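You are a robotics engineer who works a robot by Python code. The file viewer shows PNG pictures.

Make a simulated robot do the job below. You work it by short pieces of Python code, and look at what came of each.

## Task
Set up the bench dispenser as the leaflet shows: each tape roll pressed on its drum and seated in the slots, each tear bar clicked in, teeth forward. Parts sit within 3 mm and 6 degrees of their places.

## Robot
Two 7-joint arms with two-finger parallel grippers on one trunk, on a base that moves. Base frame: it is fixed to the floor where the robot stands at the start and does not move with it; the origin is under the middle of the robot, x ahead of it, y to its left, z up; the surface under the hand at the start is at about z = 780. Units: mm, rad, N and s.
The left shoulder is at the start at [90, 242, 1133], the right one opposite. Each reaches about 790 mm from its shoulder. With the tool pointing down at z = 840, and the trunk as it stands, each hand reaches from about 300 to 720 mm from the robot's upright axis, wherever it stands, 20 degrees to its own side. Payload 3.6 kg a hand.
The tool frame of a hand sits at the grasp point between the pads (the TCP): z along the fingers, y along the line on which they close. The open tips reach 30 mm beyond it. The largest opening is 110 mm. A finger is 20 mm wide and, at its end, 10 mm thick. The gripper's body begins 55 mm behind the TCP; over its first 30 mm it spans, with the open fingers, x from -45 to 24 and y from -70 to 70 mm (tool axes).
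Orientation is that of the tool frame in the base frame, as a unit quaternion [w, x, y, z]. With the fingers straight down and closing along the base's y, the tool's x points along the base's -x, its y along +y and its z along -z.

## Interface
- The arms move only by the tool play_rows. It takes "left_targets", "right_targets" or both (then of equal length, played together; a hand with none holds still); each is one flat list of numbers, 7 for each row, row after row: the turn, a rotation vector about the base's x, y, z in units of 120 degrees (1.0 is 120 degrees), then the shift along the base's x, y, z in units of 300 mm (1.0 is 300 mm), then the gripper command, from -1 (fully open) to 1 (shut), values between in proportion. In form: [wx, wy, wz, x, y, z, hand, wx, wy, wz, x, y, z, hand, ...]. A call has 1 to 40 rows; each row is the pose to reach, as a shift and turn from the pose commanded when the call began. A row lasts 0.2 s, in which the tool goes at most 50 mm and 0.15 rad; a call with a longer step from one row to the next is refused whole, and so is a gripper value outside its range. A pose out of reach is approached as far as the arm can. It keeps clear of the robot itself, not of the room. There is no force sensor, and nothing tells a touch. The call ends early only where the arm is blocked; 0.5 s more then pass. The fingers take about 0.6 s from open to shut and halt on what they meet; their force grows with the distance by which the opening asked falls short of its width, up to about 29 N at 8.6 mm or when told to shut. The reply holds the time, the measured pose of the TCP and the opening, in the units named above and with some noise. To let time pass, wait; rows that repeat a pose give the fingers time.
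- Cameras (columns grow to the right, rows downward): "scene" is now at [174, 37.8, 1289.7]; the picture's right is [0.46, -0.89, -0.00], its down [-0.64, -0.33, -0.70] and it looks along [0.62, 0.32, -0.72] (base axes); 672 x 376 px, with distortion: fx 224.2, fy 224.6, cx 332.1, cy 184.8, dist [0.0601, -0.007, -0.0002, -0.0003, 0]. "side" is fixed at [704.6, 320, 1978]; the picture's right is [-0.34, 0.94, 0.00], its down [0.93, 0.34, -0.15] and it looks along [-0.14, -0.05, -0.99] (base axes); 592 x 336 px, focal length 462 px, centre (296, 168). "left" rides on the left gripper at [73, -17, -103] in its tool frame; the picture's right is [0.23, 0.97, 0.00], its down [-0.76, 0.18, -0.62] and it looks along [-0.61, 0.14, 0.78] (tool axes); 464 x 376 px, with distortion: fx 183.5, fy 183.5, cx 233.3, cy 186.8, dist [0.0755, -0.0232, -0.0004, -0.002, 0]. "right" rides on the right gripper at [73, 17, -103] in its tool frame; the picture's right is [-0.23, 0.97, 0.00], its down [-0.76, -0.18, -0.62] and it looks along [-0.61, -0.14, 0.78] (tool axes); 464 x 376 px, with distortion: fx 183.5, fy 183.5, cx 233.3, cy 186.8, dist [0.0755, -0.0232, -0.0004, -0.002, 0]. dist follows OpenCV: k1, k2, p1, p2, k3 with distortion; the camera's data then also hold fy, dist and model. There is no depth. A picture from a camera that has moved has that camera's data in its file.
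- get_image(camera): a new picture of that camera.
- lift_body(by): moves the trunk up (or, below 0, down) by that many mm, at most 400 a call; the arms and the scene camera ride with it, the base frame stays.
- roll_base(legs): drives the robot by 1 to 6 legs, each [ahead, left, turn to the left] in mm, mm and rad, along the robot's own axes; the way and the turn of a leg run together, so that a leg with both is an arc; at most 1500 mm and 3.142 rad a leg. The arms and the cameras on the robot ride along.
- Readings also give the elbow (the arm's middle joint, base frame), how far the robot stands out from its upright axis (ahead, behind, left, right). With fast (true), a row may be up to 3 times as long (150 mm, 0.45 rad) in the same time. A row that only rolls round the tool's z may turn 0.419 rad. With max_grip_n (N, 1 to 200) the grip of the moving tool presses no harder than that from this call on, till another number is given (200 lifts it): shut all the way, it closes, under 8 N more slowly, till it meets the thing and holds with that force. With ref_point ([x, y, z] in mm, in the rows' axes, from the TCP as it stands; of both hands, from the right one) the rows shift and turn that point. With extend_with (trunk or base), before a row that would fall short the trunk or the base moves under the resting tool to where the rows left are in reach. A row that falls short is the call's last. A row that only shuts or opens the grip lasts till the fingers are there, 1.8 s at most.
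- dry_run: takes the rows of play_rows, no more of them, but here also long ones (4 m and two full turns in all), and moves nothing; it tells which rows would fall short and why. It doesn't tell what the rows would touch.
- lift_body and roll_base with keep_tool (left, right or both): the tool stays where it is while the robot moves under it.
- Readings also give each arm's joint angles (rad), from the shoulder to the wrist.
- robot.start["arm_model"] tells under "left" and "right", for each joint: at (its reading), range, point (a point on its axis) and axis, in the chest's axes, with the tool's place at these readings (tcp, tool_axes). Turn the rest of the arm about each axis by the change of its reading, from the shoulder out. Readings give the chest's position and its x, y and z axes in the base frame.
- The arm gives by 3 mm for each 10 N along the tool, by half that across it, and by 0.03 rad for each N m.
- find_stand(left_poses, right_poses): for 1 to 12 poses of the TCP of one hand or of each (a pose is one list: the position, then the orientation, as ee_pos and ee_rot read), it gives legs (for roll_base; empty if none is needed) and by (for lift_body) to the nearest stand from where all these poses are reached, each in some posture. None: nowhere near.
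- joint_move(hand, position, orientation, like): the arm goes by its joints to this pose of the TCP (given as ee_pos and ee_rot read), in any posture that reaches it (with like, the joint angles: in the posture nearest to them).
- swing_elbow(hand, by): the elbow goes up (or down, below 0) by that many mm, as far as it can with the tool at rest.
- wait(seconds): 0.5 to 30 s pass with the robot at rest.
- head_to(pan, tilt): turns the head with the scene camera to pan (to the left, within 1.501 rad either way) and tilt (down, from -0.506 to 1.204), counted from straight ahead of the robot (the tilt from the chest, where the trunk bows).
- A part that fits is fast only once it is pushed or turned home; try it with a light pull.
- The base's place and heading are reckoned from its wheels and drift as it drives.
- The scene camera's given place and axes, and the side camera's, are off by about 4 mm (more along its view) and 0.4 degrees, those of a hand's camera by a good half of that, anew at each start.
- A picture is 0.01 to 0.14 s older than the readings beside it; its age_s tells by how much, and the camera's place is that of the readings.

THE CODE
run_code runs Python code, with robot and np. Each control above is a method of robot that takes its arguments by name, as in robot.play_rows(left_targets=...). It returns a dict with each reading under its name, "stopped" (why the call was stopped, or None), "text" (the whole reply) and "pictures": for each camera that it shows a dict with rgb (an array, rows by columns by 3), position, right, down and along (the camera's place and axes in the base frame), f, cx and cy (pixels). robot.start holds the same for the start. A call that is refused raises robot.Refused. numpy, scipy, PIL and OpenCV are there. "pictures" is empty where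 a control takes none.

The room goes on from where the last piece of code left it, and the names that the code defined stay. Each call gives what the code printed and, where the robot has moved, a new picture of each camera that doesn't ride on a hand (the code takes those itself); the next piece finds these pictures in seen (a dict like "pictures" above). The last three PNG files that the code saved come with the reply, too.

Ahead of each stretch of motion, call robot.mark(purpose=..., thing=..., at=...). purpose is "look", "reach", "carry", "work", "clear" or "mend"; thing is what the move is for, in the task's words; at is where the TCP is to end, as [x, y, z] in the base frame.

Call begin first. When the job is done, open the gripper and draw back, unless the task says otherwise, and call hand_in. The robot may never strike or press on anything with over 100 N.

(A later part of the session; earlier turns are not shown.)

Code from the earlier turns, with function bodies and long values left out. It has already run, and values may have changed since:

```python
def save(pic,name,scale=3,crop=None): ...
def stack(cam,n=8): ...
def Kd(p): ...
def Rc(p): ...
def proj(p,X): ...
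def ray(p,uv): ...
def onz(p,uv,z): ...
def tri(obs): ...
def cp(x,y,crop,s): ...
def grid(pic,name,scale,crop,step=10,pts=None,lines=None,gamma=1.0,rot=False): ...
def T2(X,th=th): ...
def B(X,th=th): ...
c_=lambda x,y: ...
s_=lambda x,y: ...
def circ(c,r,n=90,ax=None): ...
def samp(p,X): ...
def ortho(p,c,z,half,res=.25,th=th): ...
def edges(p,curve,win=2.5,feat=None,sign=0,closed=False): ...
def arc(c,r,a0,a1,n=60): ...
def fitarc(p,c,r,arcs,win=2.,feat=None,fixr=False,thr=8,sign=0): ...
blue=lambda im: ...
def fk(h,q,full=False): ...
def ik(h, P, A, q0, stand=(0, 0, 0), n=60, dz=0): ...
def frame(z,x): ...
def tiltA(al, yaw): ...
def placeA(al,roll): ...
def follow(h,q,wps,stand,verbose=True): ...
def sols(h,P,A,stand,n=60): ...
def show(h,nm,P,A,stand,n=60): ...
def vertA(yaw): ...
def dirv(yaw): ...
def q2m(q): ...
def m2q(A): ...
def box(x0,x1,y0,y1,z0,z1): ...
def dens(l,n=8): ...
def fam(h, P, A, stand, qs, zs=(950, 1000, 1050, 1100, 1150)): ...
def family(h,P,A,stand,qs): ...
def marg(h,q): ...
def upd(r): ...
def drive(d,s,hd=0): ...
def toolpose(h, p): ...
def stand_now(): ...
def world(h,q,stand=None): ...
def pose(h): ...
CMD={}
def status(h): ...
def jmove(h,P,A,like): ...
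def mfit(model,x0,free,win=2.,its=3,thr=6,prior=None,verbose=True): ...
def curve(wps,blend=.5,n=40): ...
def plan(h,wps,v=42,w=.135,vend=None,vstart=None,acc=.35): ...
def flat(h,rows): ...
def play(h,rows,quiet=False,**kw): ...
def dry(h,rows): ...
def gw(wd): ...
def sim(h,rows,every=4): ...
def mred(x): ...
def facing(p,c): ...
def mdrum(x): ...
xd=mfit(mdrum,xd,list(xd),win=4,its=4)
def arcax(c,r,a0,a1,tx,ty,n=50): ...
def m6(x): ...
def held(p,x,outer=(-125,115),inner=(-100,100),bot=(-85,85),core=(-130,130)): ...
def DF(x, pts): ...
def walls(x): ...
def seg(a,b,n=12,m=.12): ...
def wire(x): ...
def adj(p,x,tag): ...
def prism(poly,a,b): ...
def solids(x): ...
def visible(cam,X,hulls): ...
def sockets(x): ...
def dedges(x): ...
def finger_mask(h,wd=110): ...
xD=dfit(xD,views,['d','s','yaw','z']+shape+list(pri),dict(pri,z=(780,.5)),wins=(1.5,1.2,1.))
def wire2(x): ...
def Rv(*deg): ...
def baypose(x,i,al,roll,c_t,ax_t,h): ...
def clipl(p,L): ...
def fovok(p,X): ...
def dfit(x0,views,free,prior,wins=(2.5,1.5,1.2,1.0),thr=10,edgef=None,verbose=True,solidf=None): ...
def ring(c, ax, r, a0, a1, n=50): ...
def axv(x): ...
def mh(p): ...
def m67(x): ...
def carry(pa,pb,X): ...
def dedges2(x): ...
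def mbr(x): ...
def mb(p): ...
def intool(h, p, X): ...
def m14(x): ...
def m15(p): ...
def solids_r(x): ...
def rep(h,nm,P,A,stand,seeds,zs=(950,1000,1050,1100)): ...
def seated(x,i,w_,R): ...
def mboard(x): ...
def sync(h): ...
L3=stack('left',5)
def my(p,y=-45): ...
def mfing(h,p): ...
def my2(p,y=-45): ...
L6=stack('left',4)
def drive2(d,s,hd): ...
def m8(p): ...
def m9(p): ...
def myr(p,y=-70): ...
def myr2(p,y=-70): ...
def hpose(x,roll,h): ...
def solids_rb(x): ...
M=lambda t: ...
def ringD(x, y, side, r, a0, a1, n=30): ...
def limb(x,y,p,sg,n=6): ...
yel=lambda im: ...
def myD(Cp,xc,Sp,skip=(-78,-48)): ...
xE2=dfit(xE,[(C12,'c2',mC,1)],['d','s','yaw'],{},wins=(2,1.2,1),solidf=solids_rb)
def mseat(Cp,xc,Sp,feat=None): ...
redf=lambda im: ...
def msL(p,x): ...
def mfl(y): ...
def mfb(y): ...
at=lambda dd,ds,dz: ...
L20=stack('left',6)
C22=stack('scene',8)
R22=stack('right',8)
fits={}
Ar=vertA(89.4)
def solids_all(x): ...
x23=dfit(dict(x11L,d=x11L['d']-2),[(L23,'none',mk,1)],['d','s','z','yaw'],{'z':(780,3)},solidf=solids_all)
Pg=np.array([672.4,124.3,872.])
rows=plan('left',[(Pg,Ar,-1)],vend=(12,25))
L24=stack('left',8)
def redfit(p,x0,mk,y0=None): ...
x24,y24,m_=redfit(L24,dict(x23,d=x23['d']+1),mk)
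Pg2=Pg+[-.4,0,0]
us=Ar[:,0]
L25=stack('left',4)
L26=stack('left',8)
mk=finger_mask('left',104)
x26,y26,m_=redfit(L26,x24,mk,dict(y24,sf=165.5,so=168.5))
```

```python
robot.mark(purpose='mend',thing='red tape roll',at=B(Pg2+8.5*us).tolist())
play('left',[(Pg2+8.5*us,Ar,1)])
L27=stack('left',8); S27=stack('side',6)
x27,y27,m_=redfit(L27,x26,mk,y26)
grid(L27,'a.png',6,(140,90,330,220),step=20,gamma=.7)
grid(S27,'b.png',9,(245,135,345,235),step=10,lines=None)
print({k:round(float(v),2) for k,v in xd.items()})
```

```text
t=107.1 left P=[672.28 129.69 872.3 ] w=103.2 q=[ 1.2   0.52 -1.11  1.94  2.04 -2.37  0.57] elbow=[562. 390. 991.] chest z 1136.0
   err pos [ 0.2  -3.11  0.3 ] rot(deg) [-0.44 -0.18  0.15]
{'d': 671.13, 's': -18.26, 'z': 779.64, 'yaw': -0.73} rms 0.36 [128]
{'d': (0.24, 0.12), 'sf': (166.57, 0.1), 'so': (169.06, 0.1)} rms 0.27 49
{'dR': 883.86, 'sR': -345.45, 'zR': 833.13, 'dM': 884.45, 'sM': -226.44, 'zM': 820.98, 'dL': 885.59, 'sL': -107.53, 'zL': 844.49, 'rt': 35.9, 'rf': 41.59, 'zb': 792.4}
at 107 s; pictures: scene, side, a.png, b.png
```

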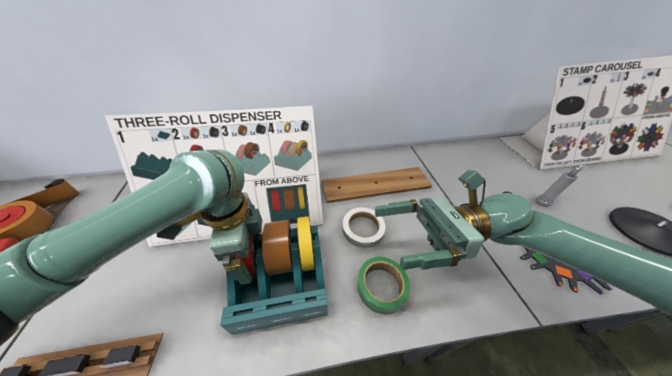

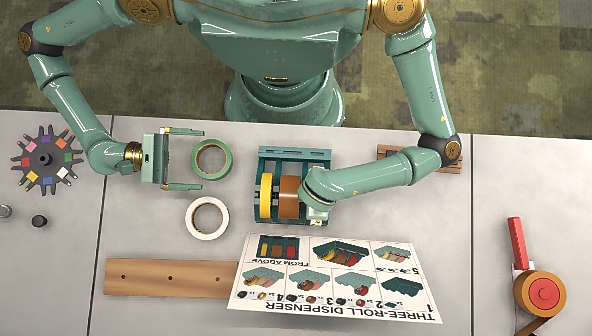

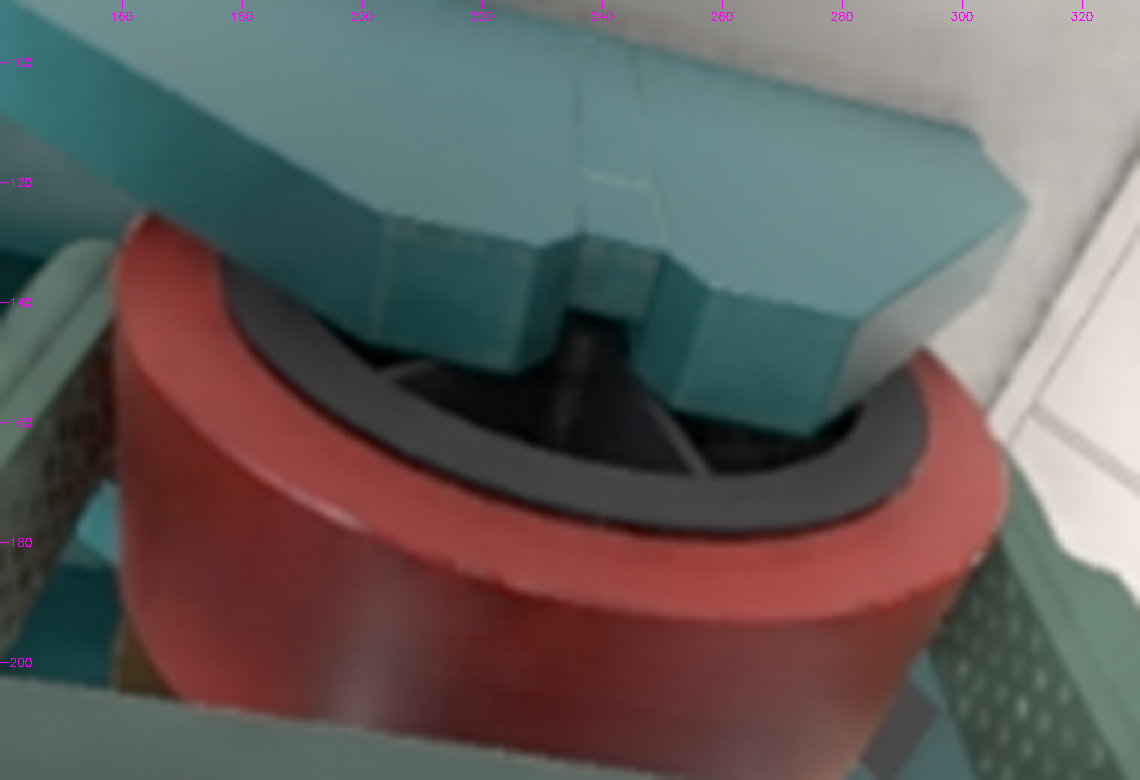

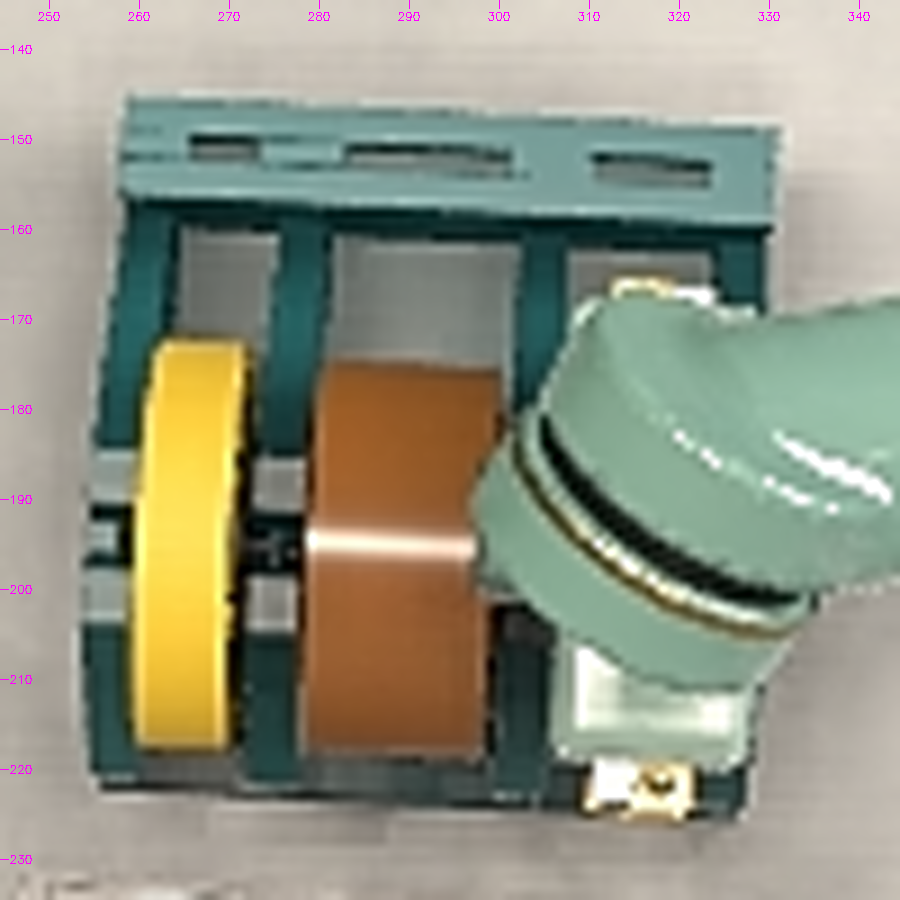

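```python
Pg3=Pg2+4.0*us
robot.mark(purpose='clear',thing='red tape roll',at=B(Pg3).tolist())
play('left',[(Pg3,Ar,1),(Pg3,Ar,-1)])
L28=stack('left',8)
mk=finger_mask('left',110)
x28,y28,m_=redfit(L28,x27,mk,y27)
print('tool',intool('left',L28,T2(DF(x28,[(y28['d'],y28['sf']-18,72)])[0])))
grid(L28,'a.png',6,(140,90,330,220),step=20,gamma=.7)
grid(L20,'b.png',7,(175,25,350,130),step=10,gamma=.8)
grid(C22,'c.png',7,(0,320,175,376),step=10,gamma=.8)
```

```text
t=107.8 left P=[672.25 127.92 875.  ] w=110.1 q=[ 1.22  0.52 -1.12  1.94  2.05 -2.37  0.58] elbow=[562. 386. 990.] chest z 1134.5
   err pos [ 0.2  -0.38  3.  ] rot(deg) [ 0.11 -0.35  0.09]
{'d': 670.85, 's': -18.73, 'z': 779.95, 'yaw': -0.76} rms 0.37 [137]
{'d': (-0.24, 0.15), 'sf': (166.18, 0.13), 'so': (168.82, 0.12)} rms 0.3 47
tool [-1.39 -0.23 22.35]
at 108 s; pictures: scene, side, a.png, b.png, c.png
```

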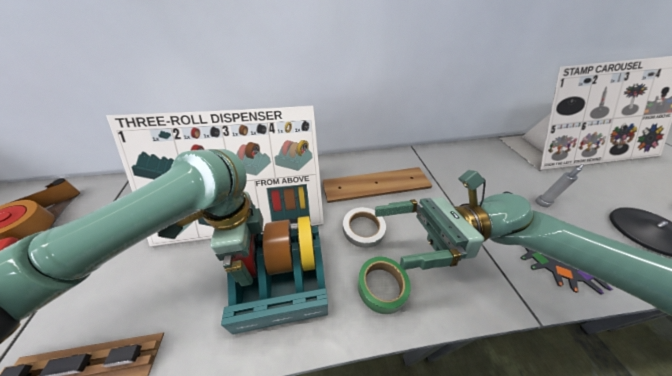

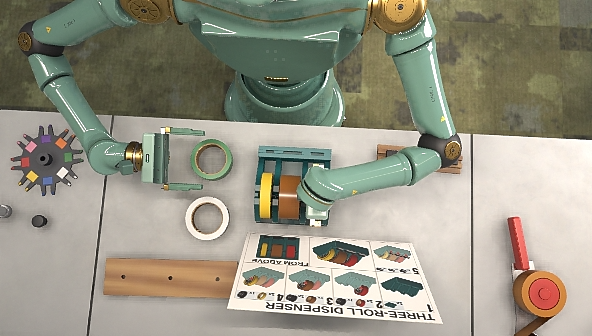

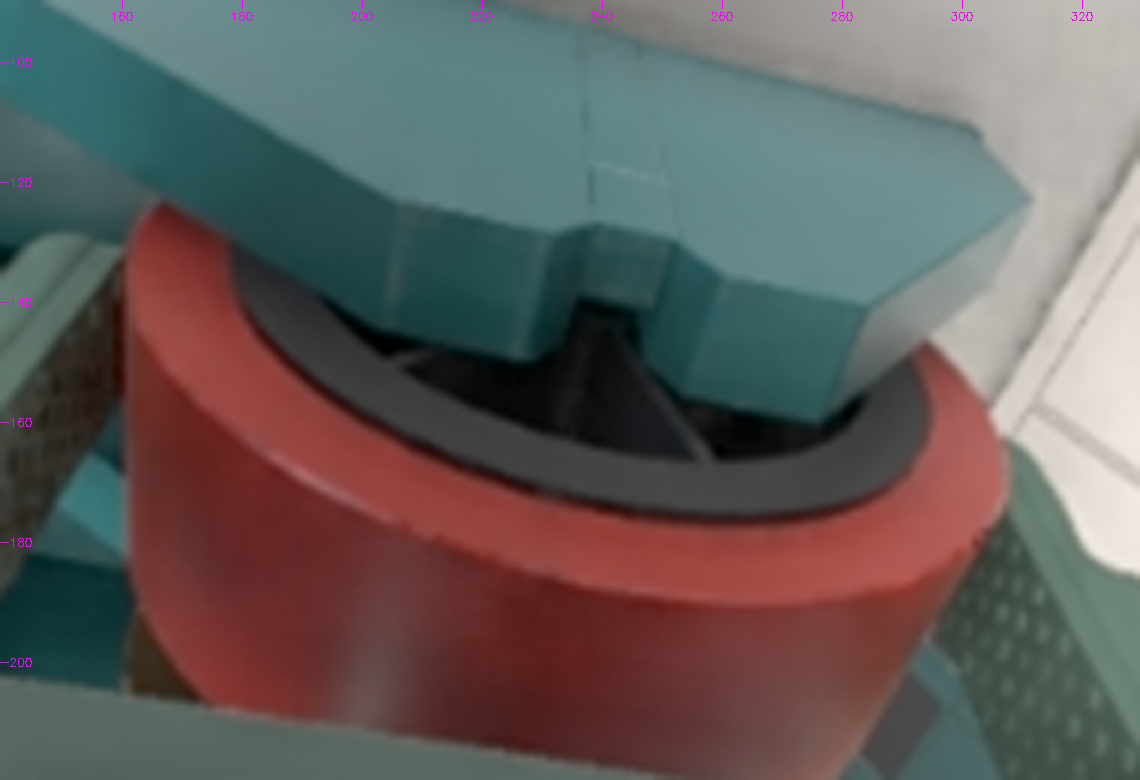

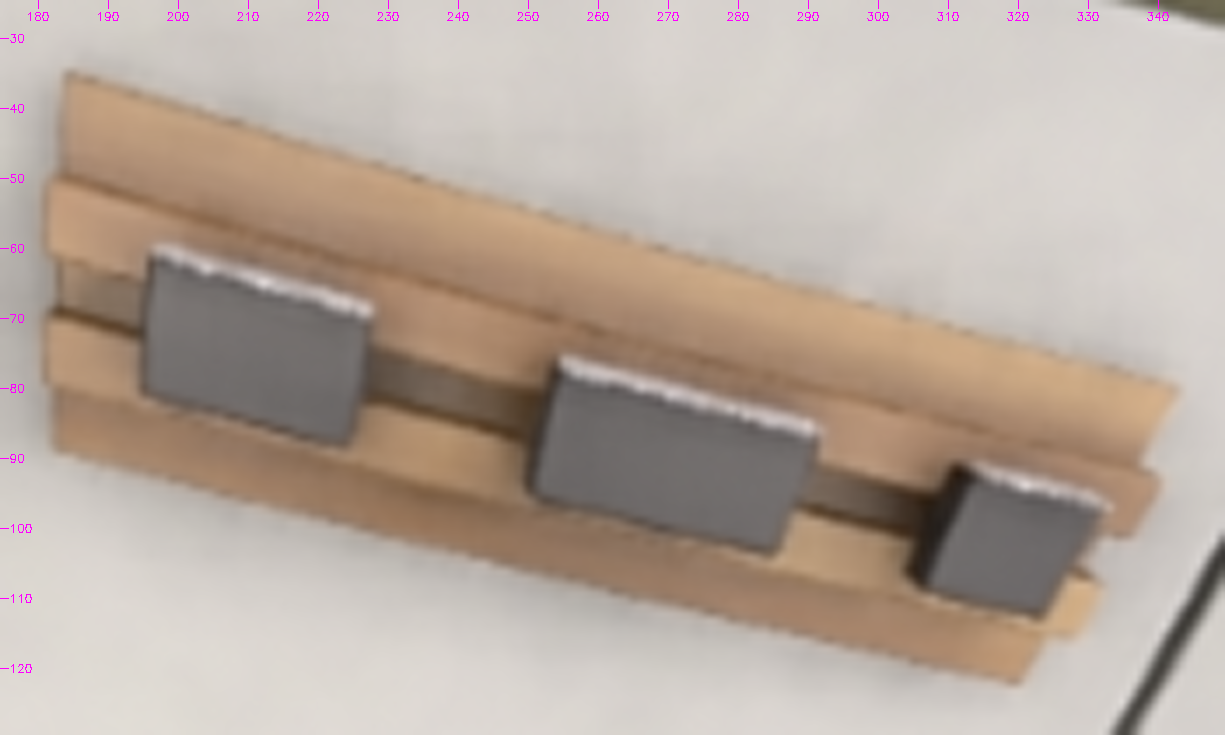

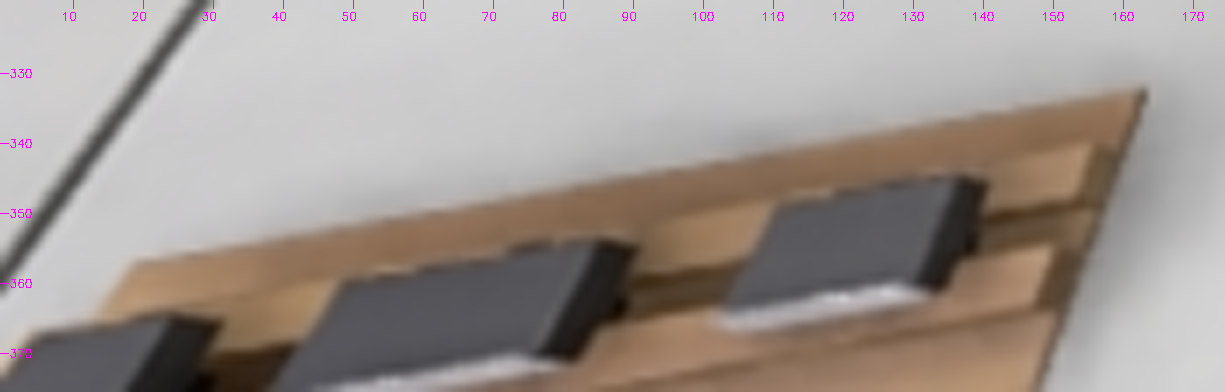

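```python
cor={'med':[(196.3,59.3),(227.9,67.8),(224.2,88.3),(194.8,81.0)],'long':[(254.3,75.0),(291.8,85.0),(285.5,103.7),(251.3,95.7)],'short':[(313.8,90.5),(333.4,95.9),(323.5,112.8),(307,109)]}
for k,v in cor.items(): print(k,[onz(L20,q,808).round(1) for q in v])
Ca=adj(C22,xD,'c2')
print([onz(Ca,q,808).round(1) for q in [(102.3,366.5),(132,362),(136,344.8),(110,349.5)]])
print(T2(L20['position']),T2(L6['position']),T2(L3['position']))
```

```text
med [array([417.3, 458.6, 808. ]), array([407. , 495.7, 808. ]), array([429. , 501.1, 808. ]), array([439.2, 464.4, 808. ])]
long [array([398.4, 528.5, 808. ]), array([385.6, 577.6, 808. ]), array([407.1, 584.3, 808. ]), array([420. , 537.2, 808. ])]
short [array([377.8, 607.4, 808. ]), array([371.2, 635.2, 808. ]), array([392.9, 639.6, 808. ]), array([399.3, 615.4, 808. ])]
[array([402.7, 495.1, 808. ]), array([412. , 453.6, 808. ]), array([433.3, 464.7, 808. ]), array([423.6, 501.7, 808. ])]
[ 506.86  350.02 1080.7 ] [ 551.31  325.43 1085.6 ] [ 476.74  290.44 1147.  ]
at 108 s; pictures: none, as the robot has not moved
```

```python
def around(p,X,r=(90,60)):
    q=proj(p,B(np.array(X,float)))[0]; h,w=p['rgb'].shape[:2]
    return (int(max(0,q[0]-r[0])),int(max(0,q[1]-r[1])),int(min(w,q[0]+r[0])),int(min(h,q[1]+r[1])))
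grid(L6,'a.png',6,around(L6,(552,400,800),(100,60)),step=10,gamma=.8)
grid(L3,'b.png',6,around(L3,(552,400,800),(100,60)),step=10,gamma=.8)
grid(R22,'c.png',12,(222,100,262,150),step=10,gamma=.8)
```

```text
at 108 s; pictures: a.png, b.png, c.png
```

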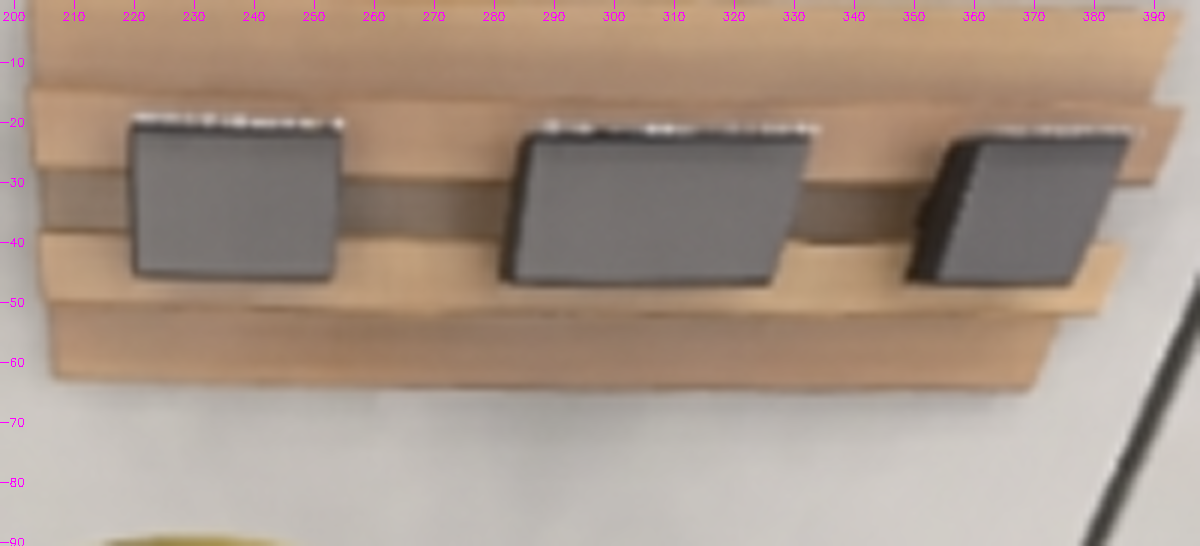

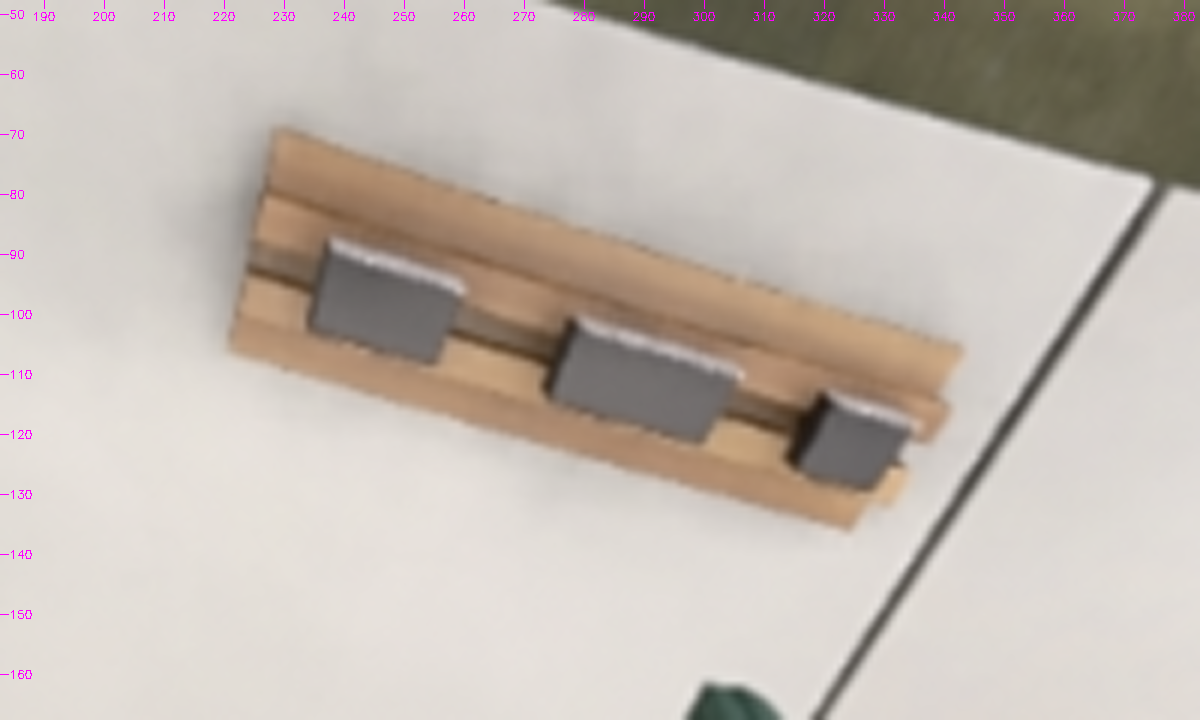

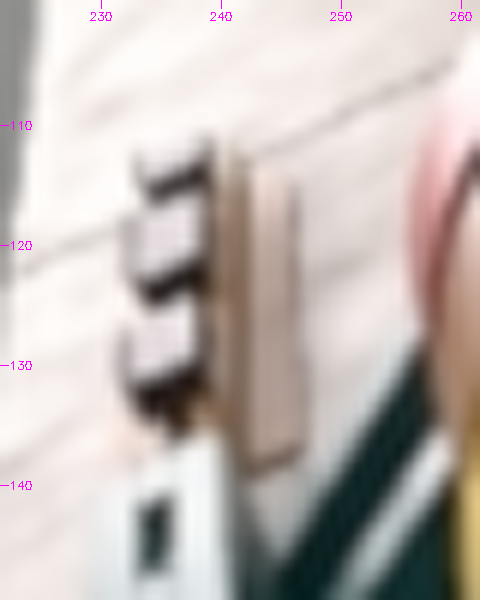

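```python
def KF(x,pts):
    pts=np.array(pts,float); a=np.radians(x['yaw']); c,s=np.cos(a),np.sin(a); q=pts-[0,100,0]
    return B(np.stack([x['d']+c*q[...,0]-s*q[...,1],x['s']+s*q[...,0]+c*q[...,1],x['z']+q[...,2]],-1))
BW={'m':36,'l':48,'s':24}
def bbox(x,k): hl=(BW[k]+x['dl'])/2; return (x['e'+k]+x['hf'],x['e'+k]+x['hk'],x['s'+k]-hl,x['s'+k]+hl,x['zb'],x['zt'])
def corners(b): return np.array([(a,c,e) for a in b[:2] for c in b[2:4] for e in b[4:]],float)
def kboxes(x): return [(-x['pw'],x['pw'],0,x['RL'],0,x['pz']),(-x['rw'],-x['g'],0,x['RL'],x['pz'],x['rz']),(x['g'],x['rw'],0,x['RL'],x['pz'],x['rz'])]
def bedges(b,n=8,front=True):
    a0,a1,c0,c1,e0,e1=b; E=[]
    for e in(e0,e1):
        E+=[seg((a1,c0,e),(a1,c1,e),n),seg((a0,c0,e),(a1,c0,e),5,.2),seg((a0,c1,e),(a1,c1,e),5,.2)]
        if front: E+=[seg((a0,c0,e),(a0,c1,e),n)]
    for a in((a0,a1) if front else (a1,)):
        for c in(c0,c1): E+=[seg((a,c,e0),(a,c,e1),3,.3)]
    return E
def kedges(x,bars='mls'):
    E=[]
    for b in kboxes(x): E+=bedges(b,30)
    for k in bars: E+=bedges(bbox(x,k),8,False)
    return [KF(x,e) for e in E]
def ksol(x,bars='mls'): return [KF(x,corners(b)) for b in kboxes(x)+[bbox(x,k) for k in bars]]
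print([T2(onz(L20,q,z_)).round(1) for q,z_ in [((184,34.8),786),((343,79.5),786),((320,122),786),((182.2,89),786),((181.8,49.8),800),((181.6,61),800),((181,69.5),800),((180.7,79.3),800),((340,92),800)]])
for k,v in cor.items(): print(k,[T2(onz(L20,q,808)).round(1) for q in v])
```

```text
[array([517.8, 292.6, 786. ]), array([528.3, 507. , 786. ]), array([586.6, 503.7, 786. ]), array([576.3, 289.4, 786. ]), array([531.3, 292.6, 800. ]), array([542.3, 292.1, 800. ]), array([551.3, 291.2, 800. ]), array([562.1, 290.6, 800. ]), array([541.3, 503.7, 800. ])]
med [array([536.4, 311. , 808. ]), array([537.9, 349.4, 808. ]), array([560.4, 347.9, 808. ]), array([559.1, 309.8, 808. ])]
long [array([539.5, 383.3, 808. ]), array([542.2, 433.9, 808. ]), array([564.8, 433.9, 808. ]), array([562.8, 385. , 808. ])]
short [array([543.8, 464.8, 808. ]), array([545.9, 493.3, 808. ]), array([567.9, 490.9, 808. ]), array([566.7, 465.9, 808. ])]
at 108 s; pictures: none, as the robot has not moved
```

```python
xK=dict(d=551.5,s=391,z=780,yaw=-2.7,pw=29.3,RL=214,pz=5,rw=15.5,g=4.3,rz=799,dl=2,hf=-10,hk=11,zb=799,zt=808,em=0,el=0,es=0,sm=38.5,sl=118,ss=188)
free=['d','s','yaw','pw','RL','pz','rw','g','rz','dl','hk','zb','zt','em','el','es','sm','sl','ss']
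xK['pz']=5; xK['rz']=19; xK['zb']=19; xK['zt']=28
prior={'em':(0,1),'el':(0,1),'es':(0,1)}
for tg,sp,sr in (('a',1.5,.25),('b',1.5,.25),('c',3,.3)):
    for i in range(6): xK[tg+str(i)]=0; free.append(tg+str(i)); prior[tg+str(i)]=(0,sp if i<3 else sr)
Ca=adj(C22,xD,'c2')
views=[(L20,'none',None,1),(L6,'a',None,1),(L3,'b',None,1),(Ca,'c',None,1)]
xK=dfit(xK,views,free,prior,wins=(3,2,1.5,1.0,1.0),edgef=kedges,solidf=ksol)
def kwire(x,bars='mls'): 
    return [KF(x,l) for b in kboxes(x)+[bbox(x,k) for k in bars] for l in box(*b)]
grid(L20,'a.png',7,(175,25,350,130),step=10,gamma=.8,lines=kwire(xK))
grid(adj(Ca,xK,'c'),'b.png',7,(0,320,175,376),step=10,gamma=.8,lines=kwire(xK))
grid(adj(L6,xK,'a'),'c.png',6,around(L6,(552,400,800),(100,60)),step=10,gamma=.8,lines=kwire(xK))
```

```text
{'d': 552.59, 's': 388.74, 'yaw': -2.91, 'pw': 30.36, 'RL': 220.39, 'pz': -0.36, 'rw': 15.36, 'g': 4.71, 'rz': 12.58, 'dl': 3.13, 'hk': 11.13, 'zb': 13.35, 'zt': 26.38, 'em': 0.11, 'el': -0.02, 'es': -0.08, 'sm': 40.62, 'sl': 120.87, 'ss': 190.94, 'a0': -1.7, 'a1': 0.32, 'a2': -0.45, 'a3': -0.01, 'a4': 0.04, 'a5': 0.06, 'b0': -0.08, 'b1': -0.57, 'b2': -0.03, 'b3': -0.08, 'b4': -0.02, 'b5': 0.09, 'c0': 6.41, 'c1': 1.2, 'c2': -2.53, 'c3': -0.07, 'c4': -0.03, 'c5': 0.18} rms 0.31 [315, 281, 344, 226]
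at 108 s; pictures: a.png, b.png, c.png
```

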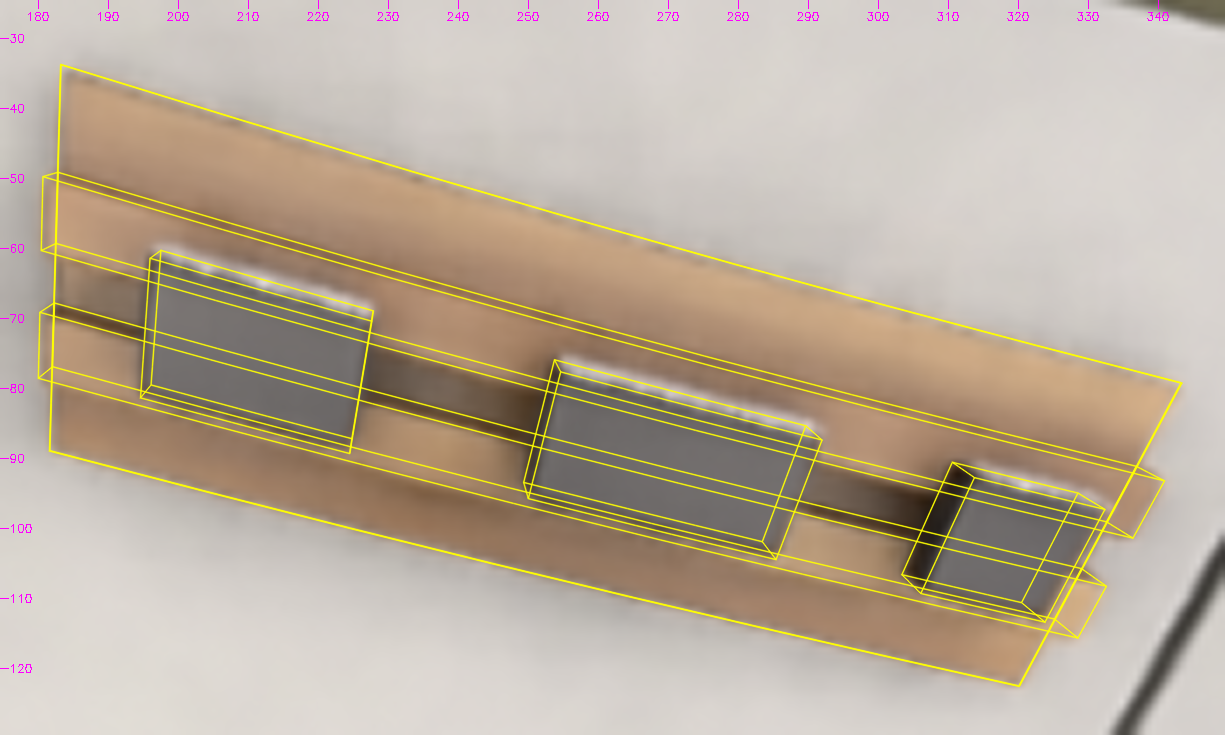

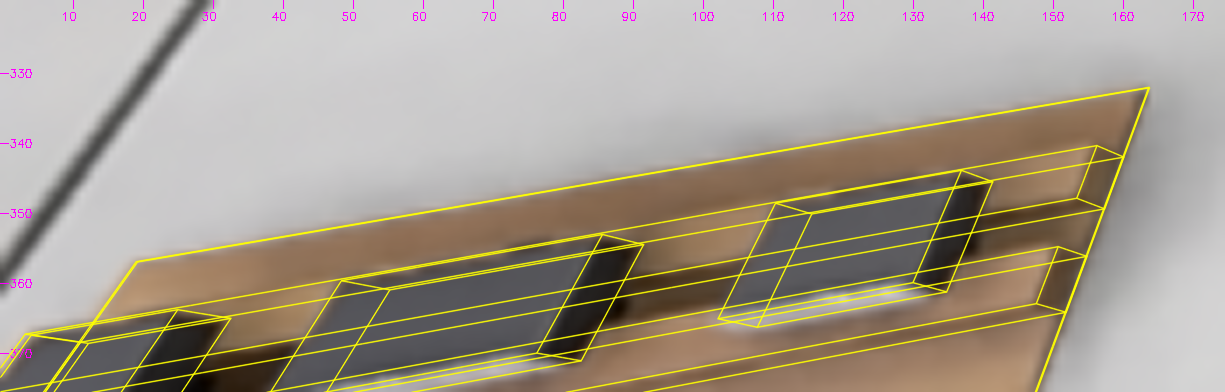

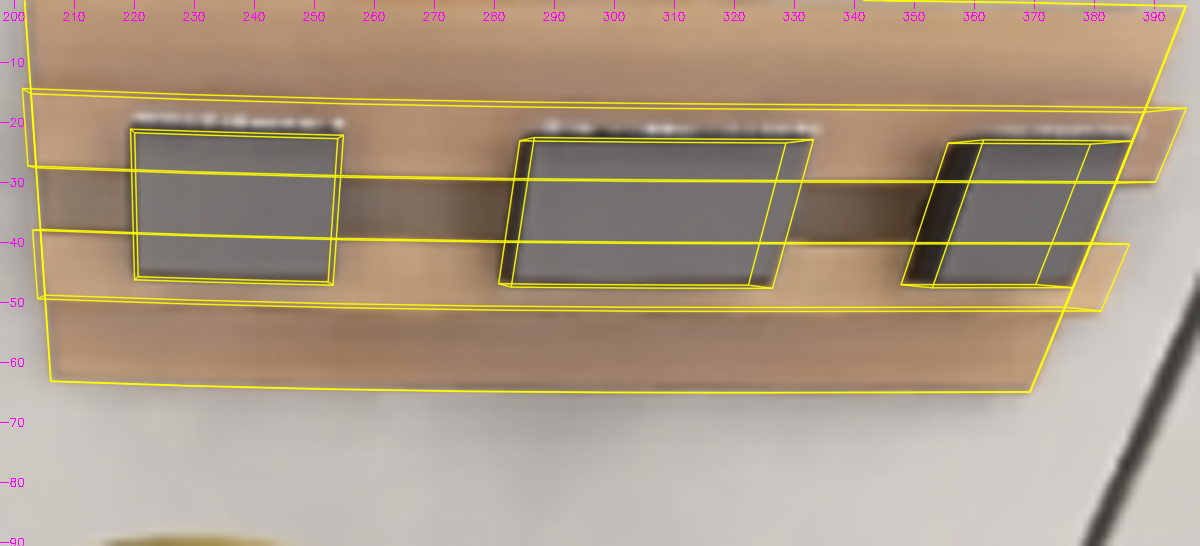

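```python
bc={k:T2(KF(xK,[(0,xK['s'+k],xK['zt'])])[0]) for k in 'mls'}; print(bc)
Ak=vertA(177.1); Phm=np.r_[bc['m'][:2],868.]
Pn=CMD['left'][0]
robot.mark(purpose='clear',thing='red tape roll',at=B(Pn+[0,0,60]).tolist())
rows=plan('left',[(Pn+[.4,0,30],Ar,-1,5),(Pn+[0,0,85],Ar,-1,35),(np.array([575,290,945.]),vertA(160),gw(70),50),(Phm,Ak,gw(62))],vstart=(14,15))
for r_ in rows: print(r_[0].round(1),round(np.degrees(np.arctan2(r_[1][1,0],r_[1][0,0])),1),round(r_[2],2))
sim('left',rows,3); dry('left',rows)
```

```text
{'m': array([549.57, 329.44, 806.38]), 'l': array([553.65, 409.58, 806.38]), 's': array([557.21, 479.56, 806.38])}
[672.2 128.3 884.4] 89.4 -1.0
[672.4 128.3 902.2] 89.4 -1.0
[672.1 128.5 933.4] 89.5 -1.0
[662.9 143.5 953.6] 96.1 -0.93
[652.7 160.6 954.6] 103.5 -0.85
[642.5 177.6 953.3] 110.9 -0.78
[632.2 194.6 952.1] 118.4 -0.7
[622.  211.6 950.8] 125.8 -0.63
[611.8 228.7 949.6] 133.2 -0.55
[601.6 245.7 948.3] 140.6 -0.47
[591.3 262.7 945.7] 148.1 -0.4
[581.  279.8 938.9] 155.5 -0.32
[570.5 296.8 925.3] 162.9 -0.25
[560.1 313.1 900. ] 170.0 -0.19
[553.  324.1 878.4] 174.8 -0.15
[549.6 329.4 868. ] 177.1 -0.13
2 [672. 128. 933.] 0.0 [ 1.4   0.54 -1.16  1.96  2.26 -2.4   0.68] [ 585.  392. 1042.]
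5 [642. 178. 953.] 0.0 [ 1.49  0.74 -1.21  2.14  2.32 -2.3   1.01] [ 561.  447. 1075.]
8 [612. 229. 950.] 0.0 [ 1.49  0.96 -1.23  2.3   2.3  -2.19  1.29] [ 518.  497. 1087.]
11 [581. 280. 939.] 0.0 [ 1.44  1.19 -1.23  2.42  2.23 -2.08  1.51] [ 458.  540. 1098.]
14 [553. 324. 878.] 0.0 [ 1.21  1.4  -1.26  2.47  1.89 -1.8   1.56] [ 395.  565. 1099.]
15 [550. 329. 868.] 0.0 [ 1.18  1.42 -1.28  2.46  1.83 -1.75  1.56] [ 388.  566. 1099.]
16 rows: every row is in reach
at 108 s; pictures: scene, side
```

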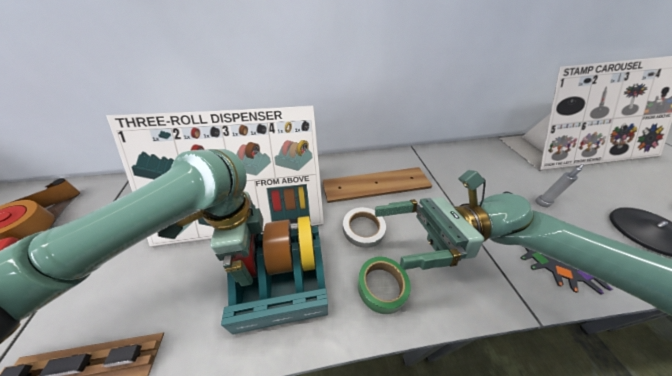

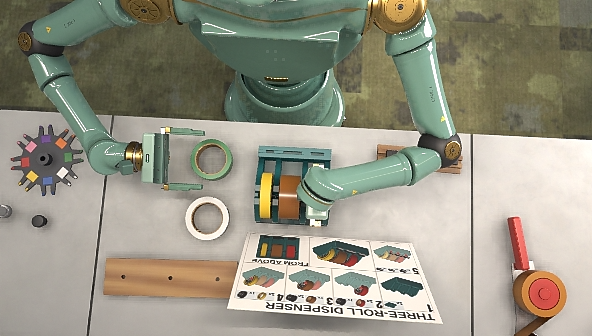

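```python
robot.mark(purpose='reach',thing='medium tear bar',at=B(np.r_[bc['m'][:2],828.]).tolist())
play('left',rows)
L30=stack('left',10); C30=stack('scene',8); S30=stack('side',8)
grid(L30,'a.png',2.5,(0,0,464,376),step=50,lines=kwire(xK))
grid(L30,'b.png',8,around(L30,(550,329,803),(70,55)),step=10,gamma=.8)
y0_=dict(d=0,s=147.7,z=72,rx=0,rz=0,R=52.6,w=36)
fits['red']=mfit(mseat(C30,xE2,S30),y0_,['d','s','z','rx','rz','R','w'],win=1.6)
```

```text
t=111.5 left P=[548.03 328.99 868.7 ] w=62.9 q=[ 1.24  1.43 -1.31  2.47  1.85 -1.77  1.57] elbow=[ 385.  566. 1099.] chest z 1133.0
   err pos [-1.54 -0.45  0.7 ] rot(deg) [ 0.54 -0.21  0.  ]
{'d': (0.54, 0.32), 's': (148.08, 0.54), 'z': (70.5, 0.63), 'rx': (-1.07, 0.69), 'rz': (-0.36, 0.3), 'R': (52.68, 0.24), 'w': (36.66, 0.26)} rms 0.26 140
at 111 s; pictures: scene, side, a.png, b.png
```

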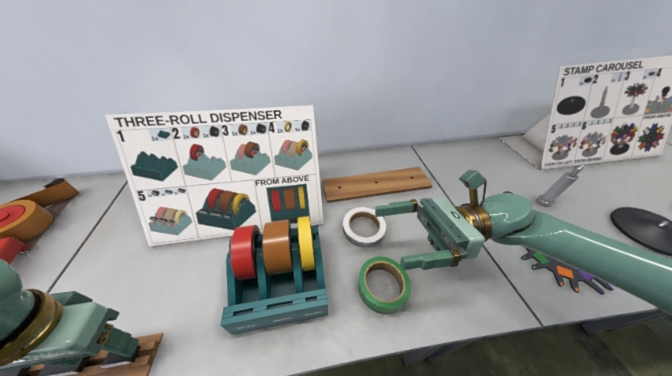

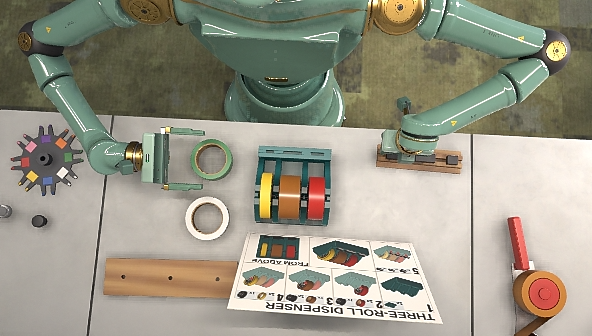

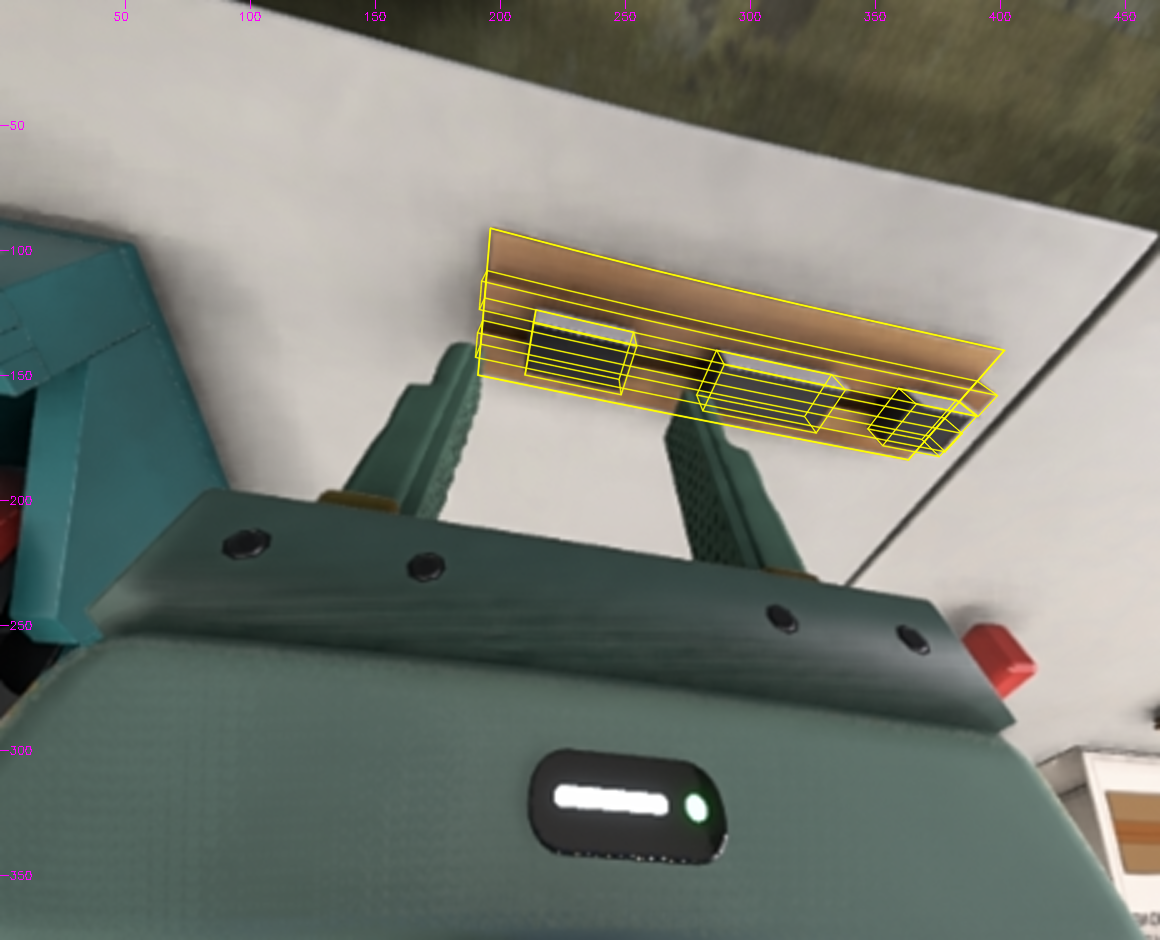

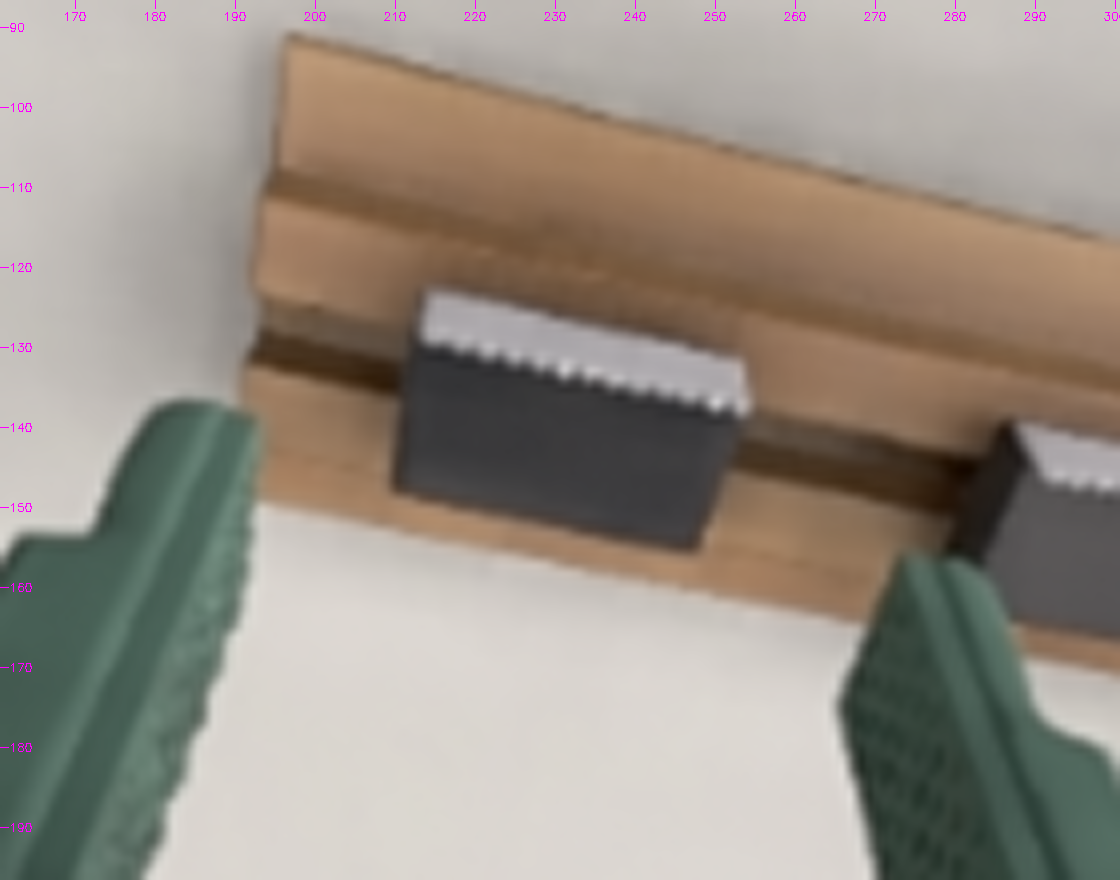

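```python
def bedges2(x,k):
    a0,a1,c0,c1,e0,e1=bbox(x,k); E=bedges((a0,a1,c0,c1,e0,e1),8,False)
    bf=x['e'+k]+x['bf']
    return E+[seg((bf,c0,x['bz']),(bf,c1,x['bz']),10)]
def kedges(x,bars='mls'):
    E=[]
    for b in kboxes(x): E+=bedges(b,30)
    for k in bars: E+=bedges2(x,k)
    return [KF(x,e) for e in E]
xK.update(bf=-11.5,bz=xK['zb'],pz=2)
fr=free+['bf','bz']; pr=dict(prior)
for tg,sp,sr in (('g',1.2,.25),):
    for i in range(6): xK[tg+str(i)]=0; fr.append(tg+str(i)); pr[tg+str(i)]=(0,sp if i<3 else sr)
mk62=finger_mask('left',63)
views=[(L30,'none',mk62,1.5),(L20,'g',None,1),(L6,'a',None,1),(L3,'b',None,1),(Ca,'c',None,.7)]
xK2=dfit(xK,views,fr,pr,wins=(2,1.5,1.0,1.0),edgef=kedges,solidf=ksol)
grid(L30,'a.png',8,around(L30,(550,329,803),(70,55)),step=10,gamma=.8,lines=kwire(xK2))
X=T2(KF(xK2,[(xK2['em'],xK2['sm'],xK2['zt'])])[0]); print(X,intool('left',L30,X))
```

```text
{'d': 551.83, 's': 388.61, 'yaw': -3.03, 'pw': 30.3, 'RL': 219.63, 'pz': 0.1, 'rw': 15.33, 'g': 4.68, 'rz': 12.29, 'dl': 3.27, 'hk': 11.16, 'zb': 13.16, 'zt': 25.87, 'em': -0.0, 'el': 0.02, 'es': -0.01, 'sm': 40.1, 'sl': 120.56, 'ss': 190.5, 'a0': -2.61, 'a1': -0.0, 'a2': -1.36, 'a3': -0.04, 'a4': 0.01, 'a5': -0.06, 'b0': -0.43, 'b1': -0.83, 'b2': -0.87, 'b3': -0.1, 'b4': 0.03, 'b5': 0.0, 'c0': 4.45, 'c1': 1.27, 'c2': -4.29, 'c3': -0.04, 'c4': -0.09, 'c5': 0.03, 'bf': -11.18, 'bz': 16.81, 'g0': -0.26, 'g1': -0.14, 'g2': -0.54, 'g3': -0.07, 'g4': 0.07, 'g5': -0.15} rms 0.33 [301, 345, 312, 375, 233]
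[548.66 328.8  805.87] [-1.71 -1.65 61.45]
at 111 s; pictures: a.png
```

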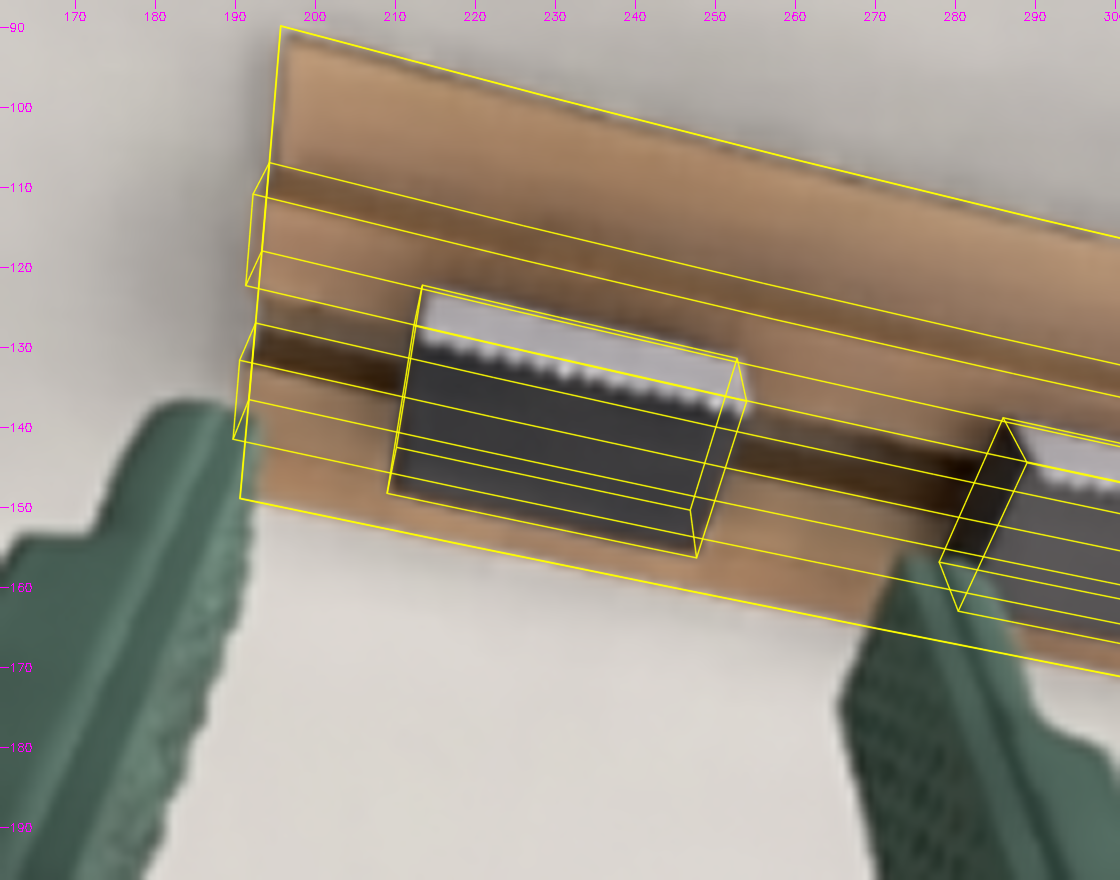

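```python
ct=intool('left',L30,X); Pc,Ac=CMD['left']
Pgm=Pc+Ac@np.array([ct[0]+.5,ct[1]+.92,ct[2]-21]); print(Pgm)
robot.mark(purpose='reach',thing='medium tear bar',at=B(Pgm).tolist())
rows=plan('left',[(Pgm,Ak,gw(52))],vend=(10,10))+[(Pgm,Ak,1)]
play('left',rows)
L31=stack('left',10)
grid(L31,'a.png',8,(165,105,305,215),step=10,gamma=.8)
```

```text
[550.75 328.65 827.55]
t=112.9 left P=[551.29 329.01 829.9 ] w=38.8 q=[ 1.14  1.39 -1.35  2.41  1.69 -1.66  1.52] elbow=[ 393.  562. 1086.] chest z 1133.0
   err pos [0.54 0.36 2.35] rot(deg) [0.02 0.11 0.  ]
at 113 s; pictures: scene, side, a.png
```

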